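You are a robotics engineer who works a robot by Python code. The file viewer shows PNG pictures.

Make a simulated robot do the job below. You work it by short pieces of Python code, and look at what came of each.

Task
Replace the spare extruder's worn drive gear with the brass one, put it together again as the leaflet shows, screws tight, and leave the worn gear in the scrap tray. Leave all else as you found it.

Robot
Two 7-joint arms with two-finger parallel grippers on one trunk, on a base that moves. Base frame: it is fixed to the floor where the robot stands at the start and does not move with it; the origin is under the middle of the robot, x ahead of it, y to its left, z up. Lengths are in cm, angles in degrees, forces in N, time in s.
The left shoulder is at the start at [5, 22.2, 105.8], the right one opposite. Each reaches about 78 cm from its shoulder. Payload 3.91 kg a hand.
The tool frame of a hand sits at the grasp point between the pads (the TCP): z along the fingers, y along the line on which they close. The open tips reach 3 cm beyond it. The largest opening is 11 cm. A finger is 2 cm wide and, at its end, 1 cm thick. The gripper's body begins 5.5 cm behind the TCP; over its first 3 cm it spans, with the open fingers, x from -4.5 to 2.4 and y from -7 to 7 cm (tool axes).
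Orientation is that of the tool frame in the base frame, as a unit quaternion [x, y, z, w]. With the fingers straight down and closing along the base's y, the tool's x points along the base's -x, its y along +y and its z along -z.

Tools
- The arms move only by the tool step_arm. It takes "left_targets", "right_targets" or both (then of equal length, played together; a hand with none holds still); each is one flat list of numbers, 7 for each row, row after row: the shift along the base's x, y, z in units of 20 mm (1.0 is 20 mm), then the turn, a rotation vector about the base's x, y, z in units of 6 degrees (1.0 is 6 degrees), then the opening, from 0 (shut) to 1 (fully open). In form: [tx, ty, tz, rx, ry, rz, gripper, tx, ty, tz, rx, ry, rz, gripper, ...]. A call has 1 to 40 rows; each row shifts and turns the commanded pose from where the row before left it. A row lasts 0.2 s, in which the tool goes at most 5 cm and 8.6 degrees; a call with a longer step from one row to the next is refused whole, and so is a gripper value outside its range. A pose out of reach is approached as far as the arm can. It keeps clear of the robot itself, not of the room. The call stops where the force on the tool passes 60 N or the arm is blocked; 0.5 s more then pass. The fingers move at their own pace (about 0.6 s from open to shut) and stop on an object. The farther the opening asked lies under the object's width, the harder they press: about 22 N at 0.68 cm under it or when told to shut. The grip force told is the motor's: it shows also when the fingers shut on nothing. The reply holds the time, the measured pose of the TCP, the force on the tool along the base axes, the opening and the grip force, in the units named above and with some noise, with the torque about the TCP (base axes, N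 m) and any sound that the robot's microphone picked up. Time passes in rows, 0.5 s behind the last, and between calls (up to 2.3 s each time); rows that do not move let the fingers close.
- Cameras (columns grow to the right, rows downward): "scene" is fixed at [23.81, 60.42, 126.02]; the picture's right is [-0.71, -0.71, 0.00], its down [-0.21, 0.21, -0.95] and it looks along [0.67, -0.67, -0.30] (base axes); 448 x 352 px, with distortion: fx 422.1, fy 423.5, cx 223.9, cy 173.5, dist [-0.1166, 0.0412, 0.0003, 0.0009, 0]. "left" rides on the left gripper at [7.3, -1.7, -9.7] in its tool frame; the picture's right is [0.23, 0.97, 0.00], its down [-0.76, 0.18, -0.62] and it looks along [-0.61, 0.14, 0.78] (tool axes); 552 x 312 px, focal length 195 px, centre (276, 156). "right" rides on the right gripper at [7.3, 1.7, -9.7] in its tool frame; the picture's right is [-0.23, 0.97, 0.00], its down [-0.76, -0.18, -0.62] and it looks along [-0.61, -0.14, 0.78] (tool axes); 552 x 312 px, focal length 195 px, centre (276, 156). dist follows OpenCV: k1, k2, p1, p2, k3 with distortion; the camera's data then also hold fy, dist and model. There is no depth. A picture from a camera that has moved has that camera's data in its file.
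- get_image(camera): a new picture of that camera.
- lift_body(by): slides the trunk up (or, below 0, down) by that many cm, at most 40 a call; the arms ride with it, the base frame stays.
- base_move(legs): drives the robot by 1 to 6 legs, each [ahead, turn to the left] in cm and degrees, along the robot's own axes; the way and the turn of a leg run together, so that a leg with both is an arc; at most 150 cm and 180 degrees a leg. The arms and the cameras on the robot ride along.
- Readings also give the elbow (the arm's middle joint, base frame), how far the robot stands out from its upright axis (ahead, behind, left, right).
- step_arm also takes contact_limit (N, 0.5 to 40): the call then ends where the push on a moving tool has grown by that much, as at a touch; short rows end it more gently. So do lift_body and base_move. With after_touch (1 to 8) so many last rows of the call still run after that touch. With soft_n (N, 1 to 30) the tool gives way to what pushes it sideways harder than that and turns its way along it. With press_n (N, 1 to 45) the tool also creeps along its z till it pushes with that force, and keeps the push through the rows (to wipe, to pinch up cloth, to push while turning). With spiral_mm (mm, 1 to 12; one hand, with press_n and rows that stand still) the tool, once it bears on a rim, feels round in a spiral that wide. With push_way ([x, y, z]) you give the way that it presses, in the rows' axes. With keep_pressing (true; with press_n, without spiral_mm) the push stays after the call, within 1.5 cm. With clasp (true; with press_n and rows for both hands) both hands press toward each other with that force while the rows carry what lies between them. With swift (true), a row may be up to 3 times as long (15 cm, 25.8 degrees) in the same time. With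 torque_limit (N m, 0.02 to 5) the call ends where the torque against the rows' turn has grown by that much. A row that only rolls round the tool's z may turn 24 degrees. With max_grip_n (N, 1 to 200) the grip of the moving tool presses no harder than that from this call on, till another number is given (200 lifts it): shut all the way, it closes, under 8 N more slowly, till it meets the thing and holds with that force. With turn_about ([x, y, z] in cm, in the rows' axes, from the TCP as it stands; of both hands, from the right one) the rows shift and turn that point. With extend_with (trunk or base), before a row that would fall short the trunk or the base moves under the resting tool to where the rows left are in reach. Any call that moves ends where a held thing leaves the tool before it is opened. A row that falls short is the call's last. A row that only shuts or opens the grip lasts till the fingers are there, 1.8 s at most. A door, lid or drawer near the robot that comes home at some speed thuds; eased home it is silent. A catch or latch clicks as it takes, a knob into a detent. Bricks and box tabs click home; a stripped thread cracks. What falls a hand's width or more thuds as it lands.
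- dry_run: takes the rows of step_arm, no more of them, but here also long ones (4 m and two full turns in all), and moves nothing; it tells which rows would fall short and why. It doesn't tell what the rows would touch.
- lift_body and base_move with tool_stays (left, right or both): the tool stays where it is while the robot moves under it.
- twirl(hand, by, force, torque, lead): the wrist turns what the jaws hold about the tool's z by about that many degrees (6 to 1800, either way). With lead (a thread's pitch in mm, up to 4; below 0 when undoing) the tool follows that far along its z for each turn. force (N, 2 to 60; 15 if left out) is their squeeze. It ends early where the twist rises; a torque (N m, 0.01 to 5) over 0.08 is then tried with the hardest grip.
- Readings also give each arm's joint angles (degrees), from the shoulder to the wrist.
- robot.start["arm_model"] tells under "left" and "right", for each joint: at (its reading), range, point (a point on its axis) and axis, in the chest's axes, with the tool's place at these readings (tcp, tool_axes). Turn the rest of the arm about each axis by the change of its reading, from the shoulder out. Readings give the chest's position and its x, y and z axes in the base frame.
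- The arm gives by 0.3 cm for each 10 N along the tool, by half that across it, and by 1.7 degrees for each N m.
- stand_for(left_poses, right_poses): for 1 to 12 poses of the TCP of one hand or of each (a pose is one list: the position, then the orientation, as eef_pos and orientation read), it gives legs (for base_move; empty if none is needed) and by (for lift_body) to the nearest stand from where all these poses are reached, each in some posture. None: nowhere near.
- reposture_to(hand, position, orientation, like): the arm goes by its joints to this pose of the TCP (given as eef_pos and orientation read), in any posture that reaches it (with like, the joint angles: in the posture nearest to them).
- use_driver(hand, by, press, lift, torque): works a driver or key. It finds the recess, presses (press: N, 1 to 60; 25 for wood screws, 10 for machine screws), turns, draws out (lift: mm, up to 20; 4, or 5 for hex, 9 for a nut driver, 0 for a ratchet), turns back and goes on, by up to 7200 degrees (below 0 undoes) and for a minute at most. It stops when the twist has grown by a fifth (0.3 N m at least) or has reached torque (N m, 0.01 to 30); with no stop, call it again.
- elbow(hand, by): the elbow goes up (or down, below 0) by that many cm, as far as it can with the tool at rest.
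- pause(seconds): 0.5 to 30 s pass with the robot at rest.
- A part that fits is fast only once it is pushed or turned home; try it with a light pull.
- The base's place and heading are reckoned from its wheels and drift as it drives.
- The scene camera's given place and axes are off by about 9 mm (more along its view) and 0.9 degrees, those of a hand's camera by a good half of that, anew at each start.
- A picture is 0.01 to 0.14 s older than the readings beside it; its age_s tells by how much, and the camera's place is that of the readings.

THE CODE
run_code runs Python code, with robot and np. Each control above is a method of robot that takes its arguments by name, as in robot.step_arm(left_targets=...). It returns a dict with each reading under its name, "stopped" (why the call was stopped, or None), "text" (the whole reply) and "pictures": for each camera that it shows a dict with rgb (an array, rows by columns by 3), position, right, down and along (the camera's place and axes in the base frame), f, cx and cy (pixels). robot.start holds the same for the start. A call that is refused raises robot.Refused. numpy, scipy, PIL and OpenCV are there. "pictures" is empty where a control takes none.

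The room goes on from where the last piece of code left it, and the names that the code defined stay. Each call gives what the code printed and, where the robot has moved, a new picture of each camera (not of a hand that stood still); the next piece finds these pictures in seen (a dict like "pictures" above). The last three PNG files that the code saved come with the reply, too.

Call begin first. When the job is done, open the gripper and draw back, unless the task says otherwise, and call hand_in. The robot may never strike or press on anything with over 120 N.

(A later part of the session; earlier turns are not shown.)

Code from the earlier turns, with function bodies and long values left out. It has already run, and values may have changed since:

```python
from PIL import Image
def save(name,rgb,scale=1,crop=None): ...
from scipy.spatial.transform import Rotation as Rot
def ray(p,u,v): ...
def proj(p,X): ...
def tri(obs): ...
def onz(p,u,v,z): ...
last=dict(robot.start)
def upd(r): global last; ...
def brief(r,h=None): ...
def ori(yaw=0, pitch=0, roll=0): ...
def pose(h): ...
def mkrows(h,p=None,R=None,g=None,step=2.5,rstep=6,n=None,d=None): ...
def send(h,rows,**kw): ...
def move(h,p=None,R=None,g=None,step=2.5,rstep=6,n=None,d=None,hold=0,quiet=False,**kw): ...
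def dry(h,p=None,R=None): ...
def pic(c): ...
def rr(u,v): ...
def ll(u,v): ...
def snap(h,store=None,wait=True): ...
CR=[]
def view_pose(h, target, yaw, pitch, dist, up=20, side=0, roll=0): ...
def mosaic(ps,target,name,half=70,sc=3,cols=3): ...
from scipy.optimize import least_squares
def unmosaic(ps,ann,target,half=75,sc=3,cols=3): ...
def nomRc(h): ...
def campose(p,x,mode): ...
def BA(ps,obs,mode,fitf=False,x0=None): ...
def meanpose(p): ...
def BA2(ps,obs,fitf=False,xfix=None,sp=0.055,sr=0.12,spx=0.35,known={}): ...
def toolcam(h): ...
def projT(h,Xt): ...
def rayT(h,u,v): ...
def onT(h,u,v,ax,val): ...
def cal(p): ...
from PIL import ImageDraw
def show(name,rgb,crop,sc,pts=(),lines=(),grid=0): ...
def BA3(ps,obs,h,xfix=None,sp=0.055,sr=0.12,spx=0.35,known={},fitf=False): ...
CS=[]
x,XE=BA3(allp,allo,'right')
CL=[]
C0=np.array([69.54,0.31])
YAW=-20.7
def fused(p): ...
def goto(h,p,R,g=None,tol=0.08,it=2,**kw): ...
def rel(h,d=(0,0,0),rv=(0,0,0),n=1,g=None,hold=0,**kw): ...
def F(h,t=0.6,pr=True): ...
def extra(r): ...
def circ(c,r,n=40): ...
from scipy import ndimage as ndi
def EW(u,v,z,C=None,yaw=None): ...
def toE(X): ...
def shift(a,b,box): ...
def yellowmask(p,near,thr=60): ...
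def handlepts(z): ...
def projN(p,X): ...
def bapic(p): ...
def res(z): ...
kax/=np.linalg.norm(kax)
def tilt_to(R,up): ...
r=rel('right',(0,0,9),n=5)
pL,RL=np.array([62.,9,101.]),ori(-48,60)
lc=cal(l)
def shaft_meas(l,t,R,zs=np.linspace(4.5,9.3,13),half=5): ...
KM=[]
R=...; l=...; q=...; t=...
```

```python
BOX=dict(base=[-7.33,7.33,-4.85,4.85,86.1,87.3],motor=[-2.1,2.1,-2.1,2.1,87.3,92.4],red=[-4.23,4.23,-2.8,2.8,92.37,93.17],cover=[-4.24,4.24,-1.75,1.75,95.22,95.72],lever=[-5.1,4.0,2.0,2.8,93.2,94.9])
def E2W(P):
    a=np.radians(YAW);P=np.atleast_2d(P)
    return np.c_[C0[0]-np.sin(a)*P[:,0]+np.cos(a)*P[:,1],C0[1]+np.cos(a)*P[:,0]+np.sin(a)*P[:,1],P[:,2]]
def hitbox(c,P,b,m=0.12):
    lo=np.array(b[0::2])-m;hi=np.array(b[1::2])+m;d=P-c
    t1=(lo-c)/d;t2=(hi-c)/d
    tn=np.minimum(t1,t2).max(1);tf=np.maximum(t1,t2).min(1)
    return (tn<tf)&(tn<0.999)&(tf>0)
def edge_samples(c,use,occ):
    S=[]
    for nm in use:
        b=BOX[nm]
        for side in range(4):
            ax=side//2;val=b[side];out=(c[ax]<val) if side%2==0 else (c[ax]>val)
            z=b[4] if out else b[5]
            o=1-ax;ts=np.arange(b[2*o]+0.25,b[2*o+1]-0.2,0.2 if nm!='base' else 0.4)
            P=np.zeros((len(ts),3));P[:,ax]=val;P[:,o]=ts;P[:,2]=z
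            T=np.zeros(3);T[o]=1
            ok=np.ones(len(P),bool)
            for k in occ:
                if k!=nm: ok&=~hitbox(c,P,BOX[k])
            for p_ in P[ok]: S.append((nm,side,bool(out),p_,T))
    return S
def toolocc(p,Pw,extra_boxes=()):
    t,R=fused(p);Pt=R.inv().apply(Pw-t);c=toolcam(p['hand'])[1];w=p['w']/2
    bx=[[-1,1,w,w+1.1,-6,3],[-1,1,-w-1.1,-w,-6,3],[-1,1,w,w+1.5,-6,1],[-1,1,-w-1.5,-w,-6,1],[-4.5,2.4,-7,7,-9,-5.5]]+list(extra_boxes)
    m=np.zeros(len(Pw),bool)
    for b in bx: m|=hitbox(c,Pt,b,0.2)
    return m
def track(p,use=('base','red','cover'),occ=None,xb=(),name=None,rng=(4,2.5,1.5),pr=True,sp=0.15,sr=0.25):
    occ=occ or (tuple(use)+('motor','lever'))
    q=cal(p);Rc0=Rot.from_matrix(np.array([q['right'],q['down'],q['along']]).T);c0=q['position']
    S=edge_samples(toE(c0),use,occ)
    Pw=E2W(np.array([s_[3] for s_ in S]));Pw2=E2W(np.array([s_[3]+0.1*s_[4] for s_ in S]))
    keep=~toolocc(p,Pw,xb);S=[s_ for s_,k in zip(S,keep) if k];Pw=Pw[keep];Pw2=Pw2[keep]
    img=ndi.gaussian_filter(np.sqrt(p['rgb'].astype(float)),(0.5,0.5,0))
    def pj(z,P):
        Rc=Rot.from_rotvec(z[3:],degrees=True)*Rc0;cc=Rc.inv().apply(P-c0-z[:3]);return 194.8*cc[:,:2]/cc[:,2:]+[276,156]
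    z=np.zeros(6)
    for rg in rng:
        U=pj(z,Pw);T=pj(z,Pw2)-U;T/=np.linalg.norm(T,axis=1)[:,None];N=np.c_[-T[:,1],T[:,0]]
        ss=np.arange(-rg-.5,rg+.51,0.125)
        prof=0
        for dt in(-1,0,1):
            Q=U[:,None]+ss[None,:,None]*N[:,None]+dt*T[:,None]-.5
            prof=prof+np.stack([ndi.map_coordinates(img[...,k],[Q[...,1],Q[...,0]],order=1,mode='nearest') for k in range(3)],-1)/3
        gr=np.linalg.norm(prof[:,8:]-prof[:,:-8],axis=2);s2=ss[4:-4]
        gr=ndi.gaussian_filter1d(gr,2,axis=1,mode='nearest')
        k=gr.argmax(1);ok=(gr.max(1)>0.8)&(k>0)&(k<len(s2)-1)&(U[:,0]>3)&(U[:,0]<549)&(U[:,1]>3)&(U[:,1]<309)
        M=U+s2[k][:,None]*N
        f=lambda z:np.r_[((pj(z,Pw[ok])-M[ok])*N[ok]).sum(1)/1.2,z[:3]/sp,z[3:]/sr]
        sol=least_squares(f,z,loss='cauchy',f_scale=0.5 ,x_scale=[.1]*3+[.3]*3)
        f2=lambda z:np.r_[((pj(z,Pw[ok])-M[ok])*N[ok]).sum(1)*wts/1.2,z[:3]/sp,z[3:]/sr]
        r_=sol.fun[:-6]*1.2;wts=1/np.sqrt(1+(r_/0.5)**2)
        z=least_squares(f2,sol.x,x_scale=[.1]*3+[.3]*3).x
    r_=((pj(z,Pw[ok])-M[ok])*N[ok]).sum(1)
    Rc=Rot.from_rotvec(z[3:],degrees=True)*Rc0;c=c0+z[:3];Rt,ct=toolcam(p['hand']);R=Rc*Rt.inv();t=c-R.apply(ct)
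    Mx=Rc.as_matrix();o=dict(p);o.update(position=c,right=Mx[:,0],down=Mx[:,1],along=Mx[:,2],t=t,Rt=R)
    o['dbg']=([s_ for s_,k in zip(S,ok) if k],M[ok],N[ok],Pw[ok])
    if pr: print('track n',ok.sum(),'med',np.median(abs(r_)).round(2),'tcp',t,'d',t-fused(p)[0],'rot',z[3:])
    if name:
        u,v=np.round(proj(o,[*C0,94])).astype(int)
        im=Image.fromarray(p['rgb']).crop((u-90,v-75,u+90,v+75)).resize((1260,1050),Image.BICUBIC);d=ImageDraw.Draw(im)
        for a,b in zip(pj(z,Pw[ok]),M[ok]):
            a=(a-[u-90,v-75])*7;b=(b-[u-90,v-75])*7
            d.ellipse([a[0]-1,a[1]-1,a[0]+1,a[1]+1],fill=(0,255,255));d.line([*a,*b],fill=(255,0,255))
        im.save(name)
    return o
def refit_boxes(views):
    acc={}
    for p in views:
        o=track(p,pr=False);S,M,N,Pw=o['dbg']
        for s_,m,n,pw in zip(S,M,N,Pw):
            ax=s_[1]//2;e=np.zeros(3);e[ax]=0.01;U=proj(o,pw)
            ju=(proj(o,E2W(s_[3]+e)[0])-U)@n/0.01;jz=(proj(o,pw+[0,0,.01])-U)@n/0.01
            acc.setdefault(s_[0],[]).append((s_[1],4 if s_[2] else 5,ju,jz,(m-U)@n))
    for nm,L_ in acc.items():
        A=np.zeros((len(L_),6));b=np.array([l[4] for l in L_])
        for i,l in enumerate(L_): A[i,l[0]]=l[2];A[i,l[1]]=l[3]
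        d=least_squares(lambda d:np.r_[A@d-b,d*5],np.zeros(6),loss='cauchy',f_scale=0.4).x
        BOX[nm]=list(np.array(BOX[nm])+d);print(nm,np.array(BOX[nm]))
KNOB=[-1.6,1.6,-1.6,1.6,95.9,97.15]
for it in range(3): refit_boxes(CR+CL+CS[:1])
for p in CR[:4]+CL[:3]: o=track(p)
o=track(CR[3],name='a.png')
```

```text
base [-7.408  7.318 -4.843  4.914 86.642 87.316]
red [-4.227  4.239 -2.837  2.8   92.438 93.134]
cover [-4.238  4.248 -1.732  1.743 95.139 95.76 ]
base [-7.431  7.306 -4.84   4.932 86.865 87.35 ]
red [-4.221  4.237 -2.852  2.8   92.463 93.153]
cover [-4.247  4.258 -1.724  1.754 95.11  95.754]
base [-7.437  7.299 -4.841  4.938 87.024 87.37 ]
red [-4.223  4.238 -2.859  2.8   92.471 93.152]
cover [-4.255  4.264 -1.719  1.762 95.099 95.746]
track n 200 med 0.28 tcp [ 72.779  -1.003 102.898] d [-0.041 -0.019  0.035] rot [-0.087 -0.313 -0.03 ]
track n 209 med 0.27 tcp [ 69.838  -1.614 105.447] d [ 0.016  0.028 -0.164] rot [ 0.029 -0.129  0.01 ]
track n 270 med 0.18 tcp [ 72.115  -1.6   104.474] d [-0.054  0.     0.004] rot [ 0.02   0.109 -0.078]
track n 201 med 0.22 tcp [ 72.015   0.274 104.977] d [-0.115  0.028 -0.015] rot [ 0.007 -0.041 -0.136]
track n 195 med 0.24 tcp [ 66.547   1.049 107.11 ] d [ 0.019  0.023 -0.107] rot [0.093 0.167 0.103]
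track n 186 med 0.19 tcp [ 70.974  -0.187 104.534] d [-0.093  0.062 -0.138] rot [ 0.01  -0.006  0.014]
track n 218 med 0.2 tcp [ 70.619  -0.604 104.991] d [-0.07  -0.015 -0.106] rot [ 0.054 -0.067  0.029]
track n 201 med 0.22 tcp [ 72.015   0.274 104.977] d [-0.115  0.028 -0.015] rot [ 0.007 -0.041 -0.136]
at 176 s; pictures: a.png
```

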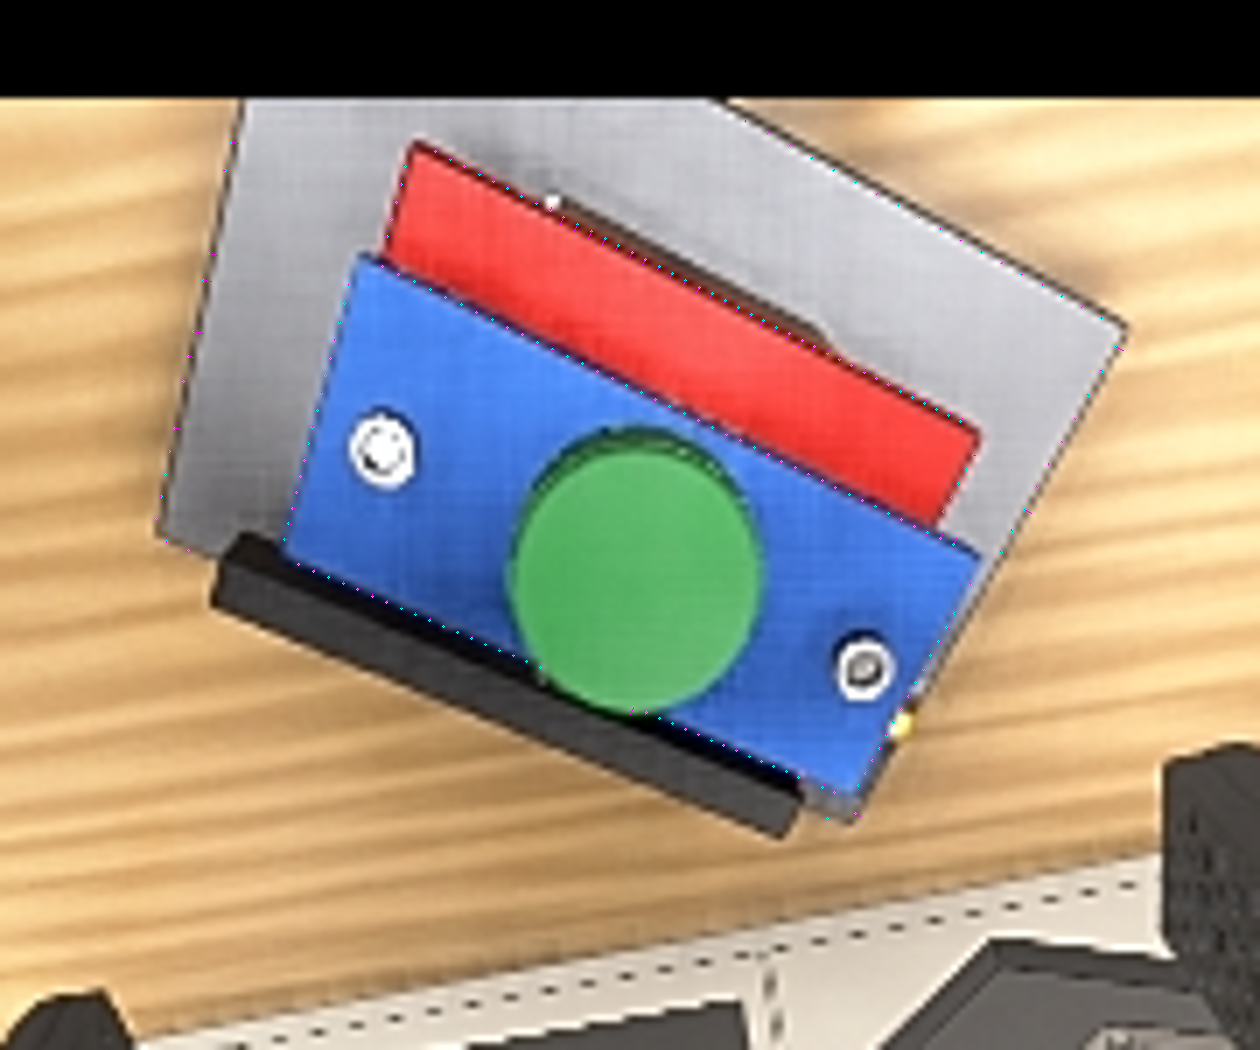

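```python
BOX['base']=[-7.38,7.32,-4.85,4.9,86.9,87.3]
HB=[[-3.8,3.8,-.8,.8,-.5,1.3]]
TIP=np.array([0.14,-0.07,9.9])
SR=EW(-3.39,0.02,96.2);SL=EW(3.39,0.02,96.2)
def servo(h,target,R,off,use=('base','red','cover'),xb=(),tol=0.06,it=4,name=None):
    # bring tool point 'off' to target, judged by the hand's own picture of the extruder
    for i in range(it+1):
        q=snap(h);o=track(q,use,xb=xb,pr=False,name=name)
        e=np.array(target)-(o['t']+o['Rt'].apply(off));er=(R*o['Rt'].inv()).as_rotvec(degrees=True)
        print(' servo',i,'err',e,'rot',er,'vs readings',o['t']-fused(q)[0])
        if (np.linalg.norm(e[:2])<tol and abs(e[2])<0.15 and np.linalg.norm(er)<0.6) or i==it or np.linalg.norm(e)>1.5: break
        if np.linalg.norm(er)<0.5: er=er*0
        d=e-np.cross(np.radians(er),o['Rt'].apply(off))
        rel(h,d*0.85,er*0.85)
    return q,o
Rd=ori(-110,0)
move('right',SR+[0,0,0.7]-Rd.apply(TIP),Rd,contact_limit=4)
q,o=servo('right',SR+[0,0,0.6],Rd,TIP,xb=HB,name='b.png')
l=snap('left');lo=track(l)
def sideview(l,lo,o,name='a.png',tgt=None):
    tip=o['t']+o['Rt'].apply(TIP);u,v=np.round(proj(lo,tip)).astype(int)
    show(name,l['rgb'],(u-40,v-35,u+40,v+35),14,[proj(lo,SR),proj(lo,SL),proj(lo,tip),proj(lo,tip+[0,0,2])])
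sideview(l,lo,o)
```

```text
right: p=[68.23, -3.05, 106.75] q=[0.819, 0.574, 0.0, -0.001] F=[0.4, -0.4, -0.5] M=[0.02, -0.05, 0.0] w=1.51 g=22.5 J=[111.2, 25.1, -105.2, 90.2, -70.9, 84.3, 7.8] | t 177.3 | stopped: None
 servo 0 err [0.094 0.005 0.039] rot [-0.057  0.224  0.083] vs readings [ 0.028 -0.002 -0.082]
 servo 1 err [-0.011 -0.082 -0.036] rot [-0.068  0.176  0.064] vs readings [-0.046 -0.027 -0.021]
 servo 2 err [-0.084 -0.014  0.066] rot [-0.169  0.194  0.152] vs readings [-0.04   0.055 -0.081]
 servo 3 err [-0.042  0.028 -0.049] rot [-0.097  0.291  0.043] vs readings [-0.025  0.007 -0.03 ]
track n 224 med 0.24 tcp [ 61.939   8.983 100.65 ] d [ 0.077 -0.014 -0.024] rot [0.089 0.211 0.057]
at 181 s; pictures: scene, right, b.png, a.png
```

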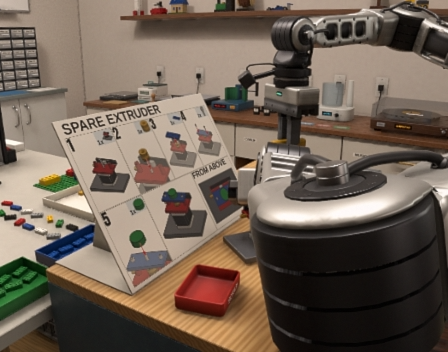

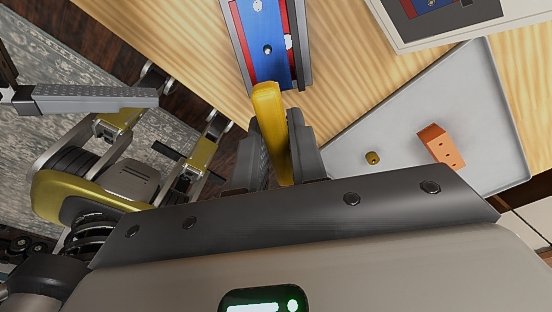

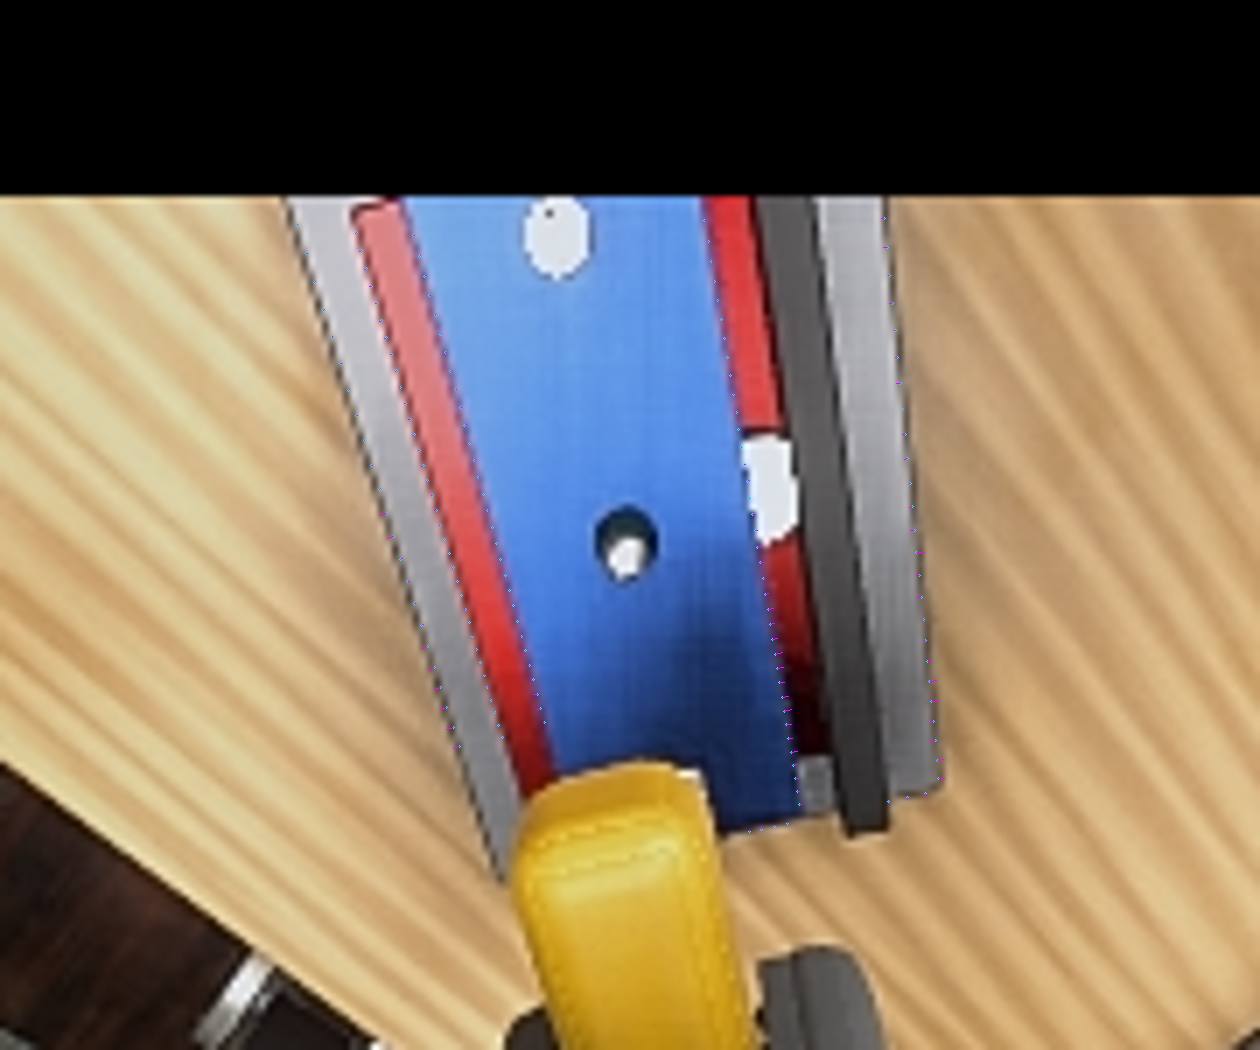

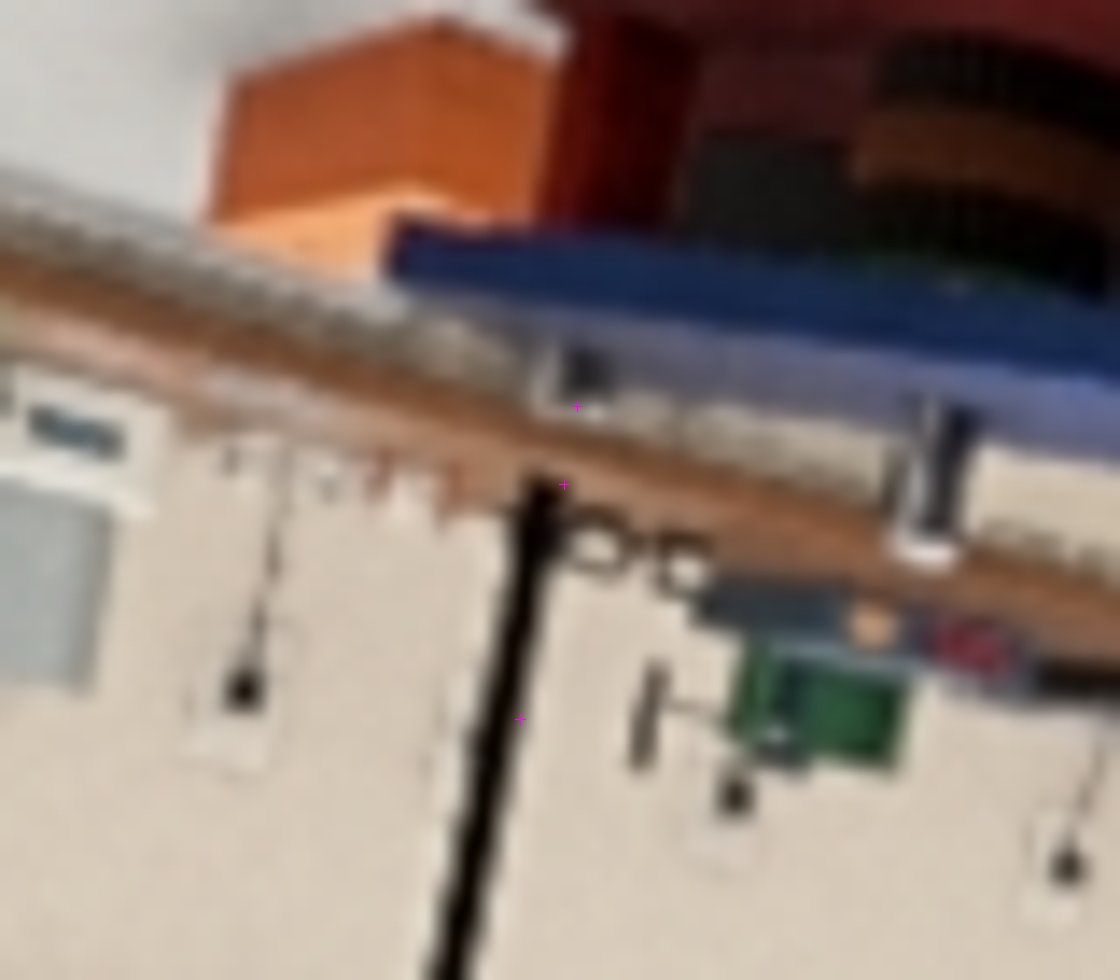

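```python
pL2,RL2=view_pose('left',SR+[0,0,0.5],20,52,22,up=16);print(pL2)
move('left',[57,5,102],ori(-15,55),contact_limit=8)
dry('left',pL2,RL2)
r=move('left',pL2,RL2,contact_limit=8);print(last['left_elbow'])
l2=snap('left');lo2=track(l2)
sideview(l2,lo2,o)
```

```text
[ 60.055  -6.157 102.51 ]
left: p=[57.0, 4.93, 102.26] q=[0.116, 0.878, -0.057, 0.46] F=[0.1, -0.1, -0.1] M=[0.02, -0.02, 0.01] w=11.0 g=0.1 J=[64.0, 36.3, -79.7, 140.6, -159.0, 80.9, -112.4] | t 184.3 | stopped: None
every row is in reach
left: p=[60.2, -6.4, 102.58] q=[-0.155, 0.886, 0.076, 0.431] F=[-0.3, 0.2, -1.1] M=[0.0, 0.01, 0.02] w=11.0 g=0.0 J=[80.0, -8.0, -91.3, 108.2, -148.4, 115.2, -73.2] | t 189.4 | stopped: None
[49.12, 17.2, 112.68]
track n 210 med 0.36 tcp [ 60.005  -6.439 102.577] d [-0.102 -0.031  0.034] rot [-0.25   0.403  0.234]
at 190 s; pictures: scene, left, a.png
```

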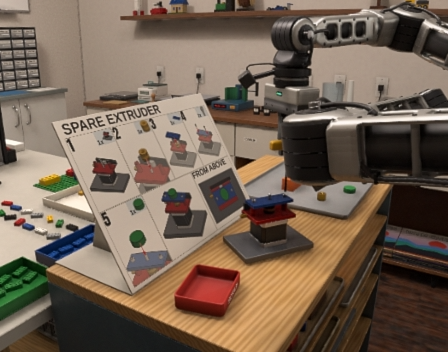

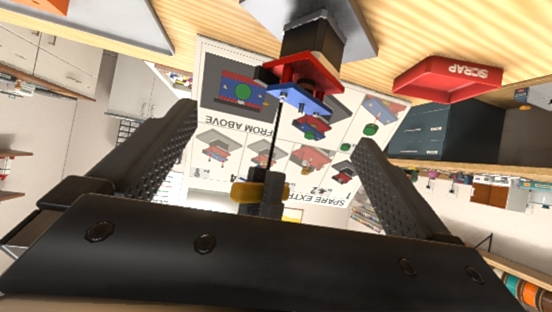

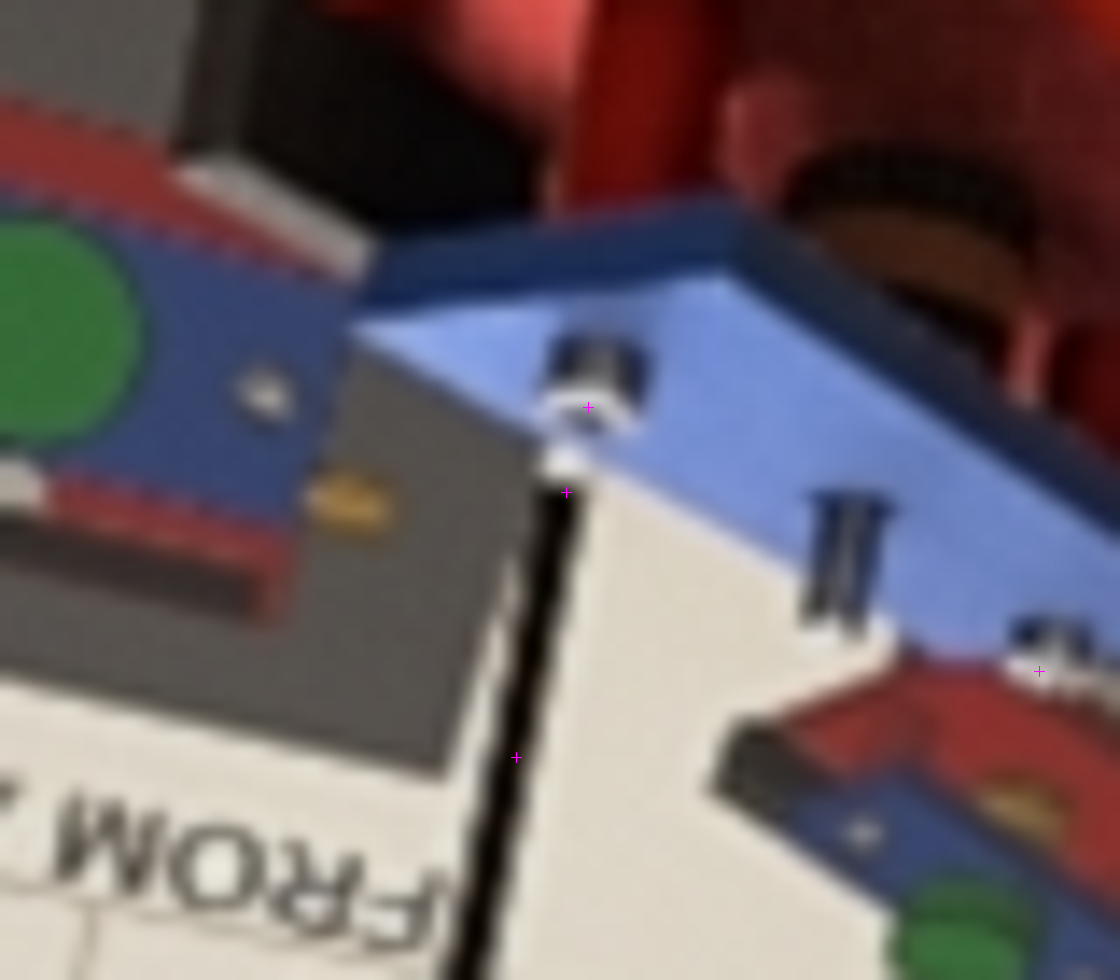

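```python
TIP=np.array([0.03,-0.14,10.25])
rel('left',(-2,-0.7,0),n=2)
q,o=servo('right',SR+[0,0,0.55],Rd,TIP,xb=HB)
l2=snap('left');lo2=track(l2);sideview(l2,lo2,o,'b.png')
r=upd(robot.use_driver(hand='right',by=-60,press=10,lift=5));brief(r,'right');extra(r)
l3=snap('left');lo3=track(l3);q=snap('right');o=track(q,xb=HB);sideview(l3,lo3,o)
```

```text
servo 0 err [0.059 0.1   0.253] rot [-0.113  0.253  0.046] vs readings [-0.017  0.007 -0.031]
 servo 1 err [0.127 0.027 0.049] rot [-0.092  0.22   0.071] vs readings [-0.017  0.023 -0.077]
 servo 2 err [0.064 0.026 0.102] rot [-0.097  0.218  0.078] vs readings [-0.002 -0.006 -0.021]
 servo 3 err [-0.008 -0.013 -0.107] rot [-0.098  0.158  0.08 ] vs readings [-0.038 -0.02  -0.114]
track n 233 med 0.32 tcp [ 57.673  -7.27  102.766] d [-0.335 -0.203  0.183] rot [-0.146  0.437 -0.048]
right: p=[68.53, -2.86, 106.08] q=[0.184, 0.983, -0.007, 0.008] F=[-0.6, 0.7, -1.4] M=[0.07, 0.06, 0.01] w=1.51 g=21.5 J=[101.0, 25.4, -92.2, 89.6, -81.0, 93.3, -78.5] | t 254.6 | stopped: None
  >> turned: -59.0
track n 213 med 0.29 tcp [ 57.728  -7.223 102.661] d [-0.221 -0.14   0.133] rot [-0.146  0.375  0.067]
track n 205 med 0.42 tcp [ 68.291  -2.736 106.014] d [-0.191  0.072 -0.016] rot [ 0.025 -0.148  0.052]
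at 256 s; pictures: scene, right, left, b.png, a.png
```

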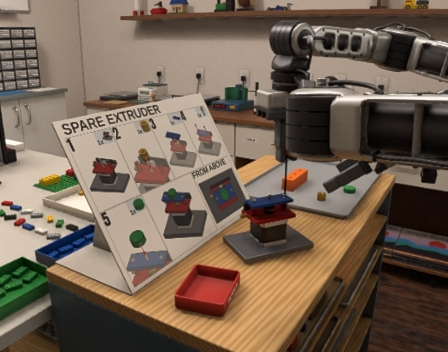

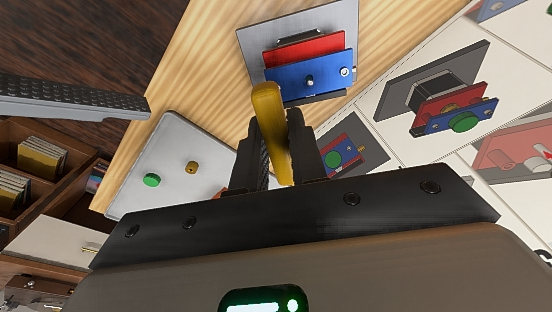

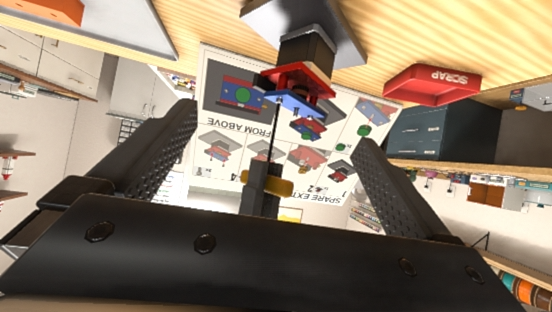

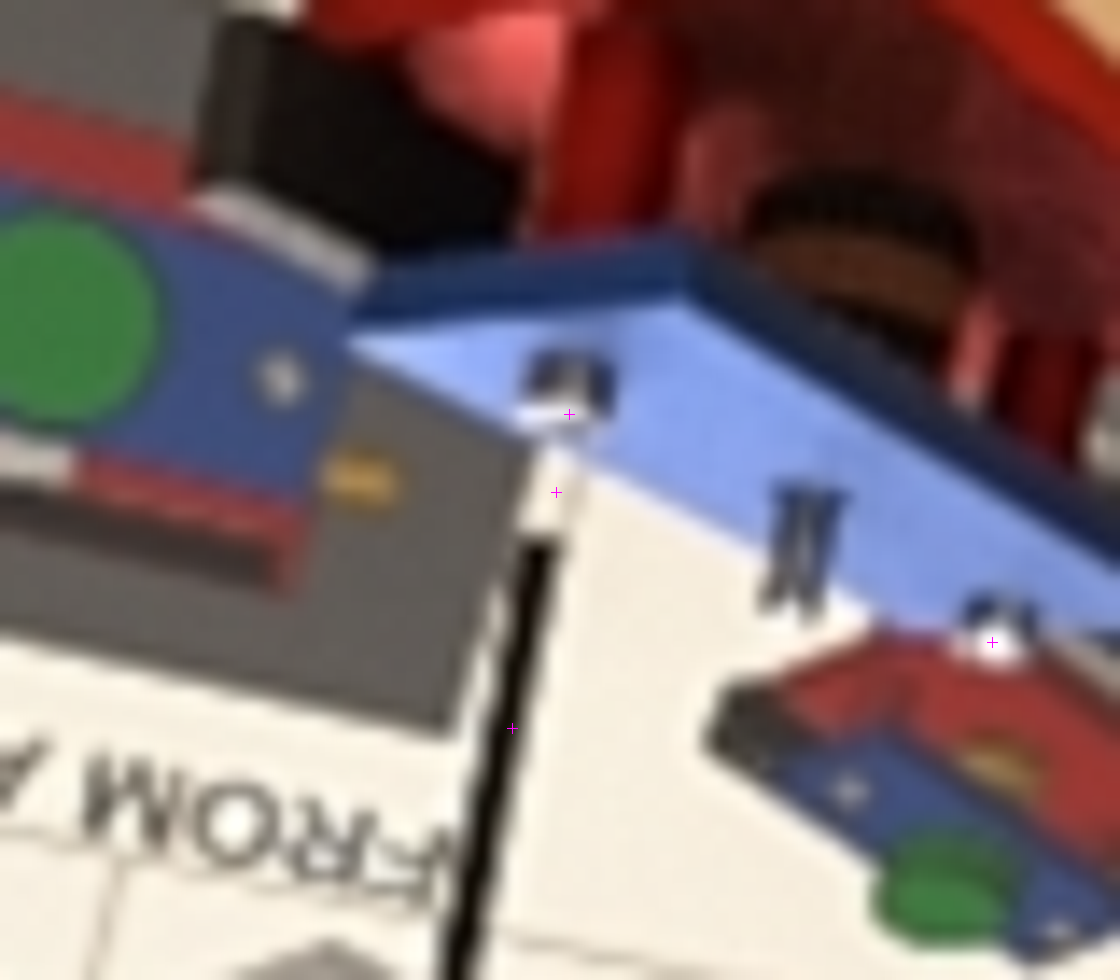

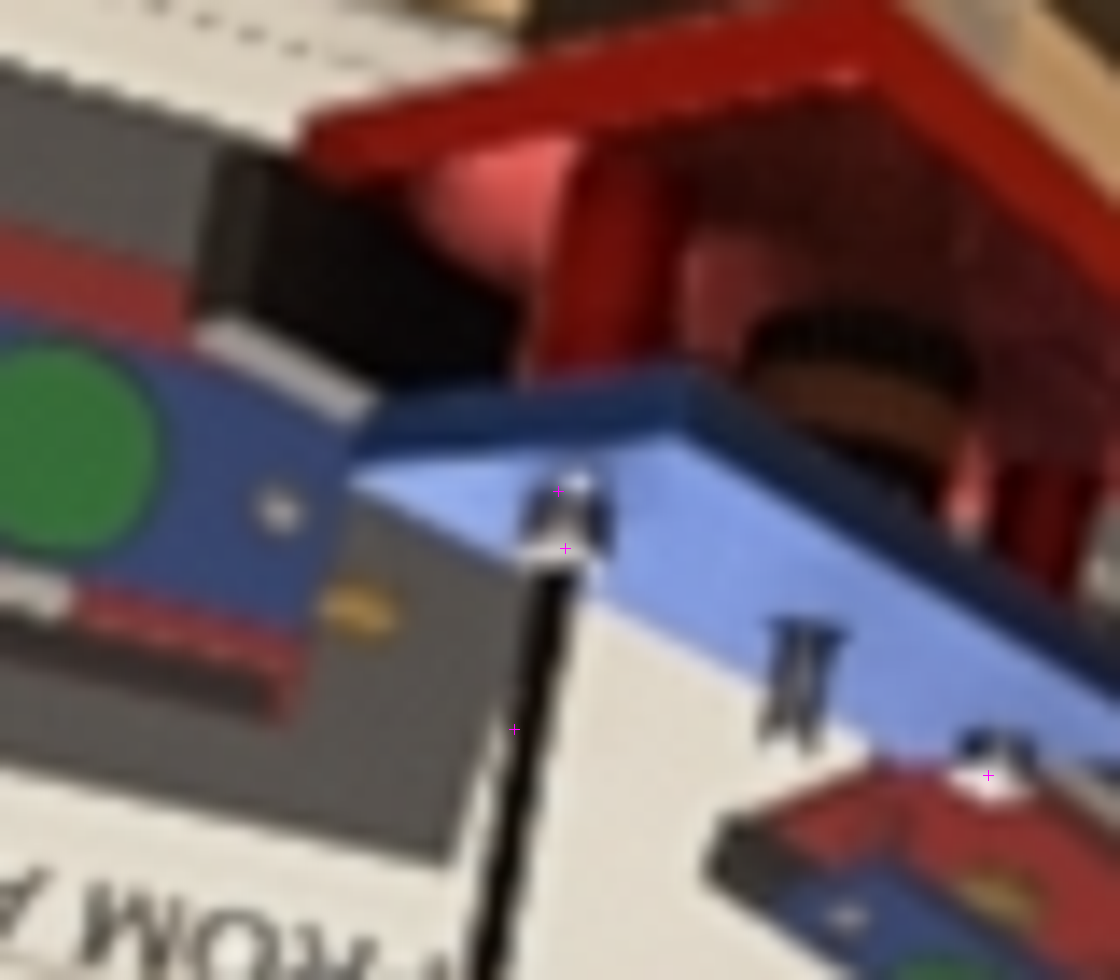

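```python
print('extruder shift px',shift(l2,l3,(255,2,360,60)),'leaflet shift',shift(l2,l3,(300,140,350,200)))
def upright(h='right',tip=None):
    q=snap(h);t,R=fused(q);z=R.apply([0,0,1]);a=np.cross(z,[0,0,-1]);rv=np.degrees(a)
    print('lean',rv)
    if np.linalg.norm(rv)>0.4:
        rel(h,rv=rv,n=2,turn_about=[float(v) for v in R.apply(TIP if tip is None else tip)])
    F(h)
upright()
def drive(by,**kw):
    t0=last['time_s']
    r=upd(robot.use_driver(hand='right',by=by,press=kw.pop('press',10),lift=5,**kw));brief(r,'right');extra(r);print('took',r['time_s']-t0);return r
r=drive(-1800)
l3=snap('left');lo3=track(l3);q=snap('right');o=track(q,xb=HB);sideview(l3,lo3,o)
```

```text
extruder shift px [0.074 0.691] leaflet shift [-0.162  0.224]
lean [0.938 0.717 0.   ]
right p [68.59, -2.98, 105.97] meanF [-0.9   1.21 -0.49] M [0.08, 0.1, -0.02] w 1.51 g 22.0
right: p=[68.43, -2.78, 106.77] q=[-0.207, 0.978, 0.0, 0.008] F=[-0.5, 1.0, -0.6] M=[-0.03, -0.02, -0.01] w=1.51 g=22.2 J=[94.8, 25.9, -82.8, 90.4, -86.5, 98.9, -122.7] | t 314.5 | stopped: None
  >> turned: -628.0
took 57.10000000000002
track n 209 med 0.28 tcp [ 57.703  -7.194 102.536] d [-0.265 -0.107 -0.027] rot [-0.186  0.503  0.158]
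track n 196 med 0.27 tcp [ 68.288  -2.783 106.821] d [-0.074 -0.002  0.111] rot [ 0.032  0.069 -0.117]
at 316 s; pictures: scene, right, a.png
```

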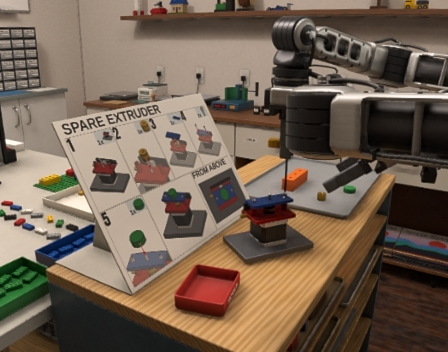

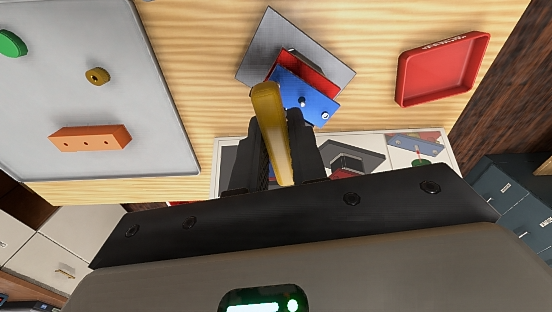

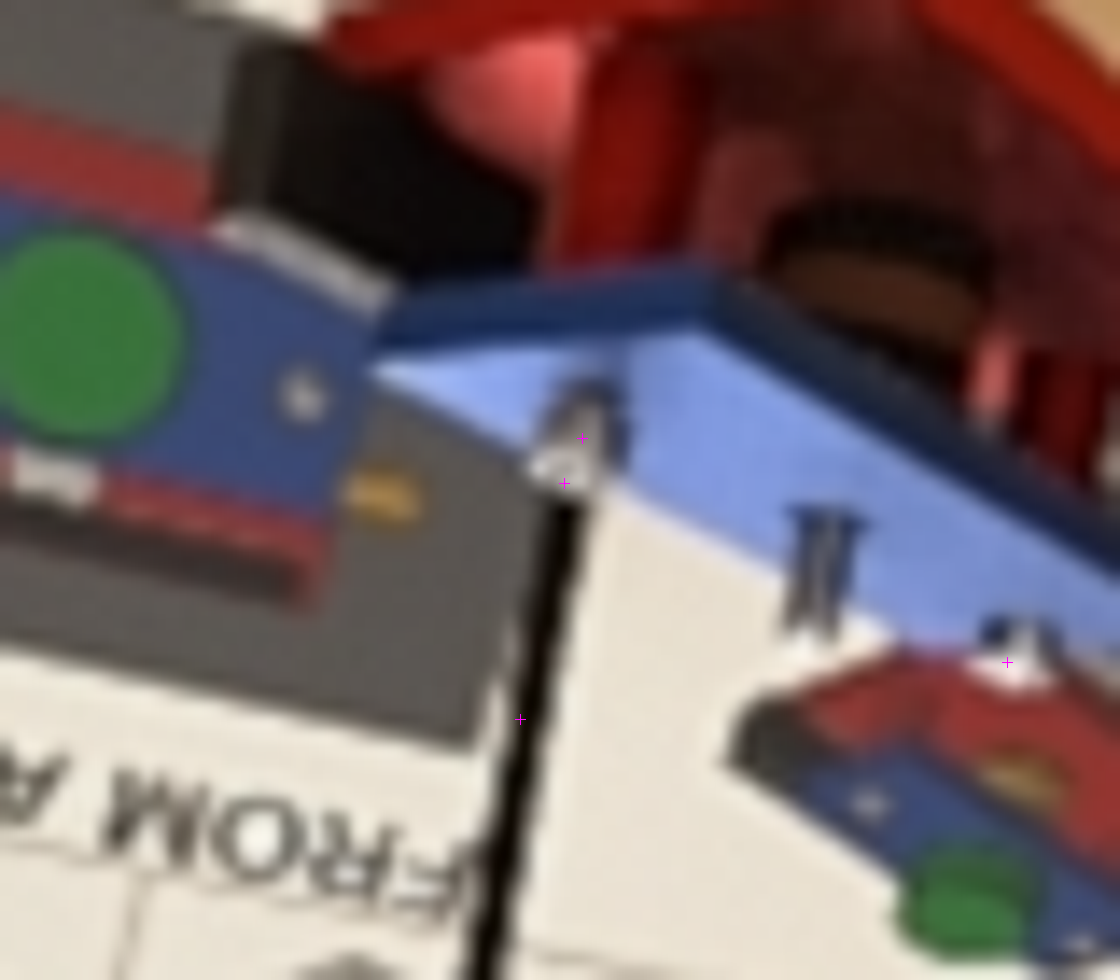

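```python
upright()
r=drive(-1800)
l3=snap('left');lo3=track(l3);q=snap('right');o=track(q,xb=HB);sideview(l3,lo3,o)
```

```text
lean [-0.154  0.933  0.   ]
right p [68.54, -2.73, 106.81] meanF [ 0.31 -0.16 -0.79] M [-0.01, 0.02, -0.04] w 1.51 g 21.6
right: p=[68.29, -2.8, 106.59] q=[-0.292, 0.956, 0.002, 0.009] F=[-1.6, 0.4, -0.9] M=[0.02, 0.01, 0.0] w=1.51 g=22.6 J=[92.3, 25.6, -78.3, 90.4, -88.8, 101.9, -132.8] | t 365.8 | stopped: None
  >> turned: -111.0
took 48.69999999999999
track n 202 med 0.24 tcp [ 57.86   -7.169 102.608] d [-0.136 -0.082  0.058] rot [-0.182  0.366  0.126]
track n 192 med 0.24 tcp [ 68.277  -2.944 106.92 ] d [-0.081 -0.069  0.081] rot [-0.009  0.207 -0.114]
at 367 s; pictures: scene, right, a.png
```

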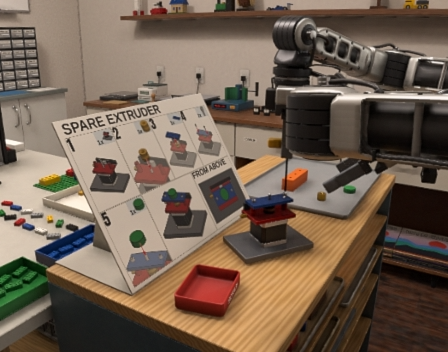

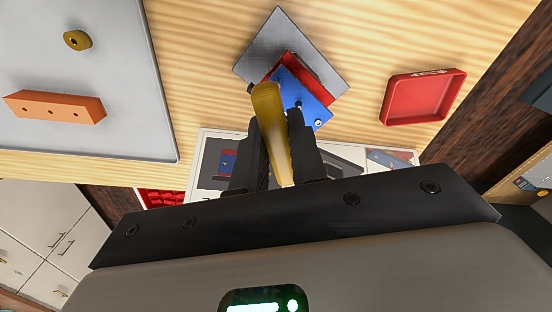

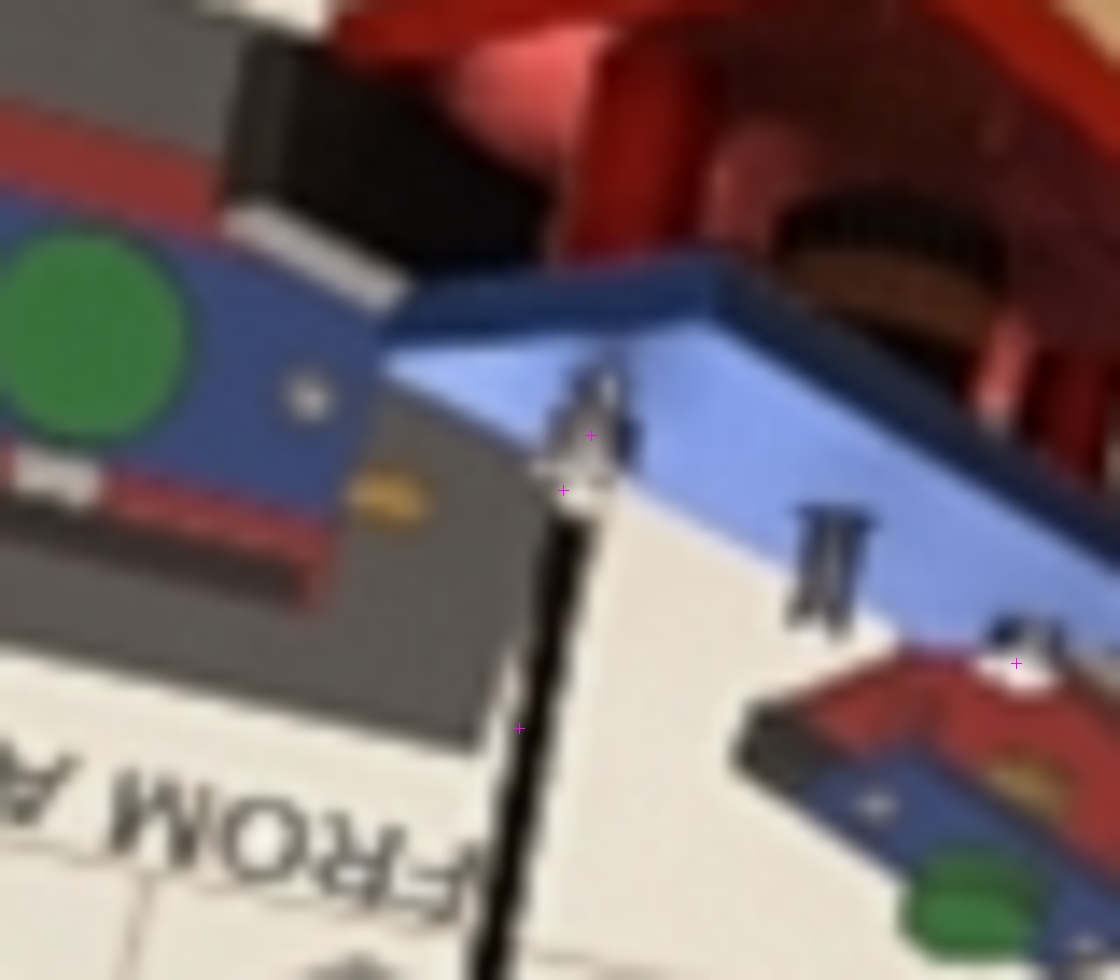

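```python
TIP=np.array([0.03,-0.14,9.95])
upright()
r=rel('right',n=1,hold=8,press_n=4);brief(r,'right');extra(r)
l3=snap('left');lo3=track(l3);q=snap('right');o=track(q,xb=HB);sideview(l3,lo3,o);F('right')
```

```text
lean [-0.637  1.043  0.   ]
right p [68.48, -2.88, 106.78] meanF [-0.03  0.32 -0.48] M [-0.01, -0.02, -0.01] w 1.51 g 22.3
right: p=[68.57, -2.8, 106.33] q=[-0.294, 0.956, 0.002, -0.001] F=[0.1, 2.1, 4.5] M=[0.09, 0.03, 0.01] w=1.51 g=22.2 J=[90.5, 25.2, -78.5, 89.2, -89.5, 101.5, -133.7] | t 370.6 | stopped: None
  >> right joints allow a turn about the tool's z of: [300.0, -30.0]
track n 211 med 0.35 tcp [ 57.736  -7.188 102.646] d [-0.23  -0.13   0.066] rot [-0.17   0.433  0.12 ]
track n 185 med 0.23 tcp [ 68.482  -2.869 106.329] d [-0.005 -0.009  0.009] rot [ 0.126  0.128 -0.12 ]
right p [68.57, -2.8, 106.33] meanF [-0.24  0.42  4.11] M [0.07, 0.05, 0.03] w 1.51 g 22.2
at 372 s; pictures: scene, right, a.png
```

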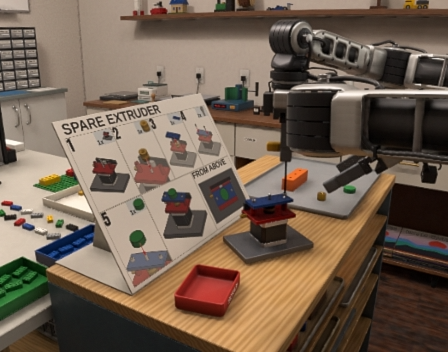

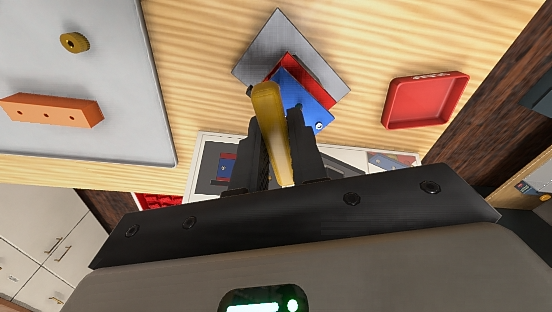

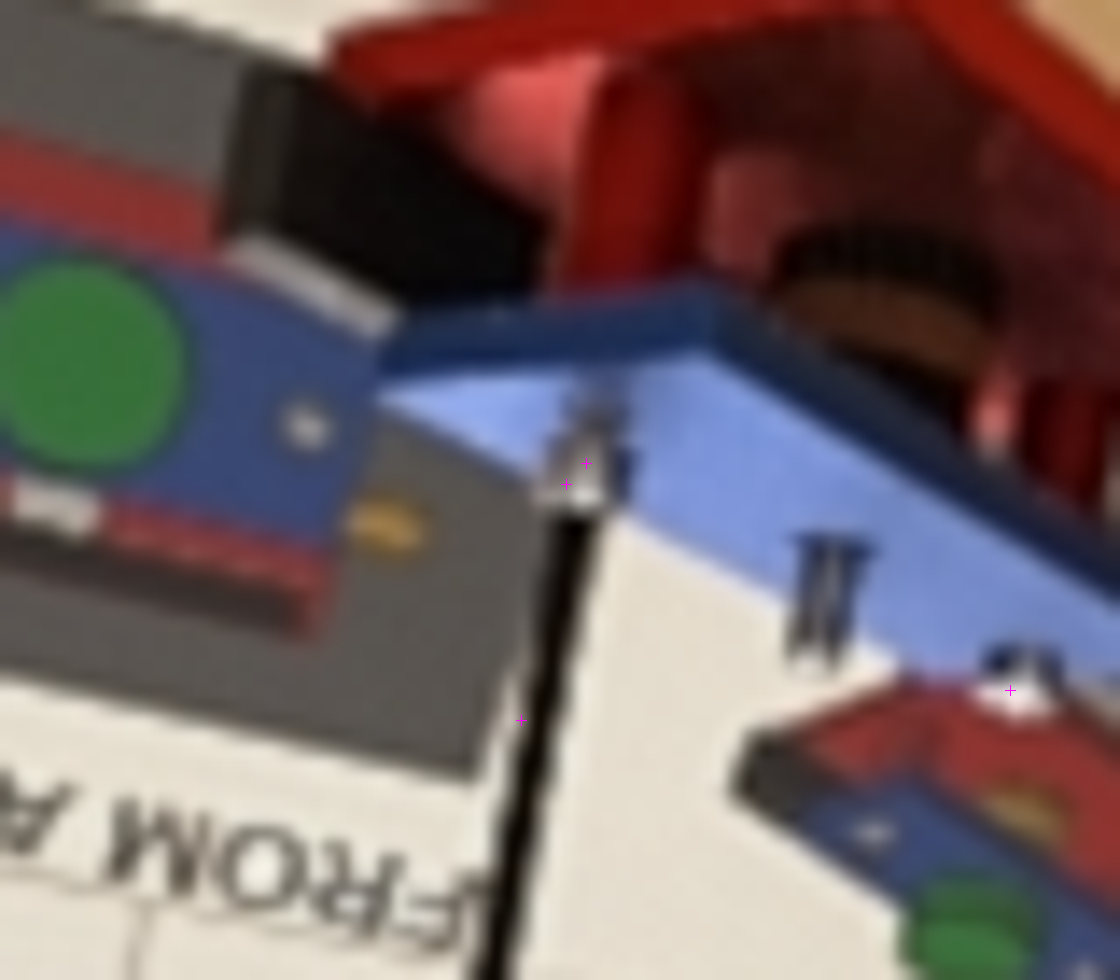

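```python
def look(tgt,name='a.png',marks=(0,0.5,1.0)):
    l=snap('left');lo=track(l,pr=False);u,v=np.round(proj(lo,tgt+[0,0,0.3])).astype(int)
    show(name,l['rgb'],(u-35,v-30,u+35,v+30),14,[proj(lo,tgt+[0,0,m]) for m in marks]);return l
r=drive(-1800)
l=look(SR)
```

```text
right: p=[68.34, -2.94, 106.9] q=[-0.27, 0.963, 0.002, 0.01] F=[0.3, -0.8, 0.8] M=[0.01, 0.06, 0.01] w=1.51 g=22.1 J=[93.0, 25.9, -80.2, 90.5, -88.1, 100.4, -130.3] | t 421.7 | stopped: it comes no further out
  >> turned: -393.0
  >> stopped: it comes no further out
took 49.5
at 422 s; pictures: scene, right, a.png
```

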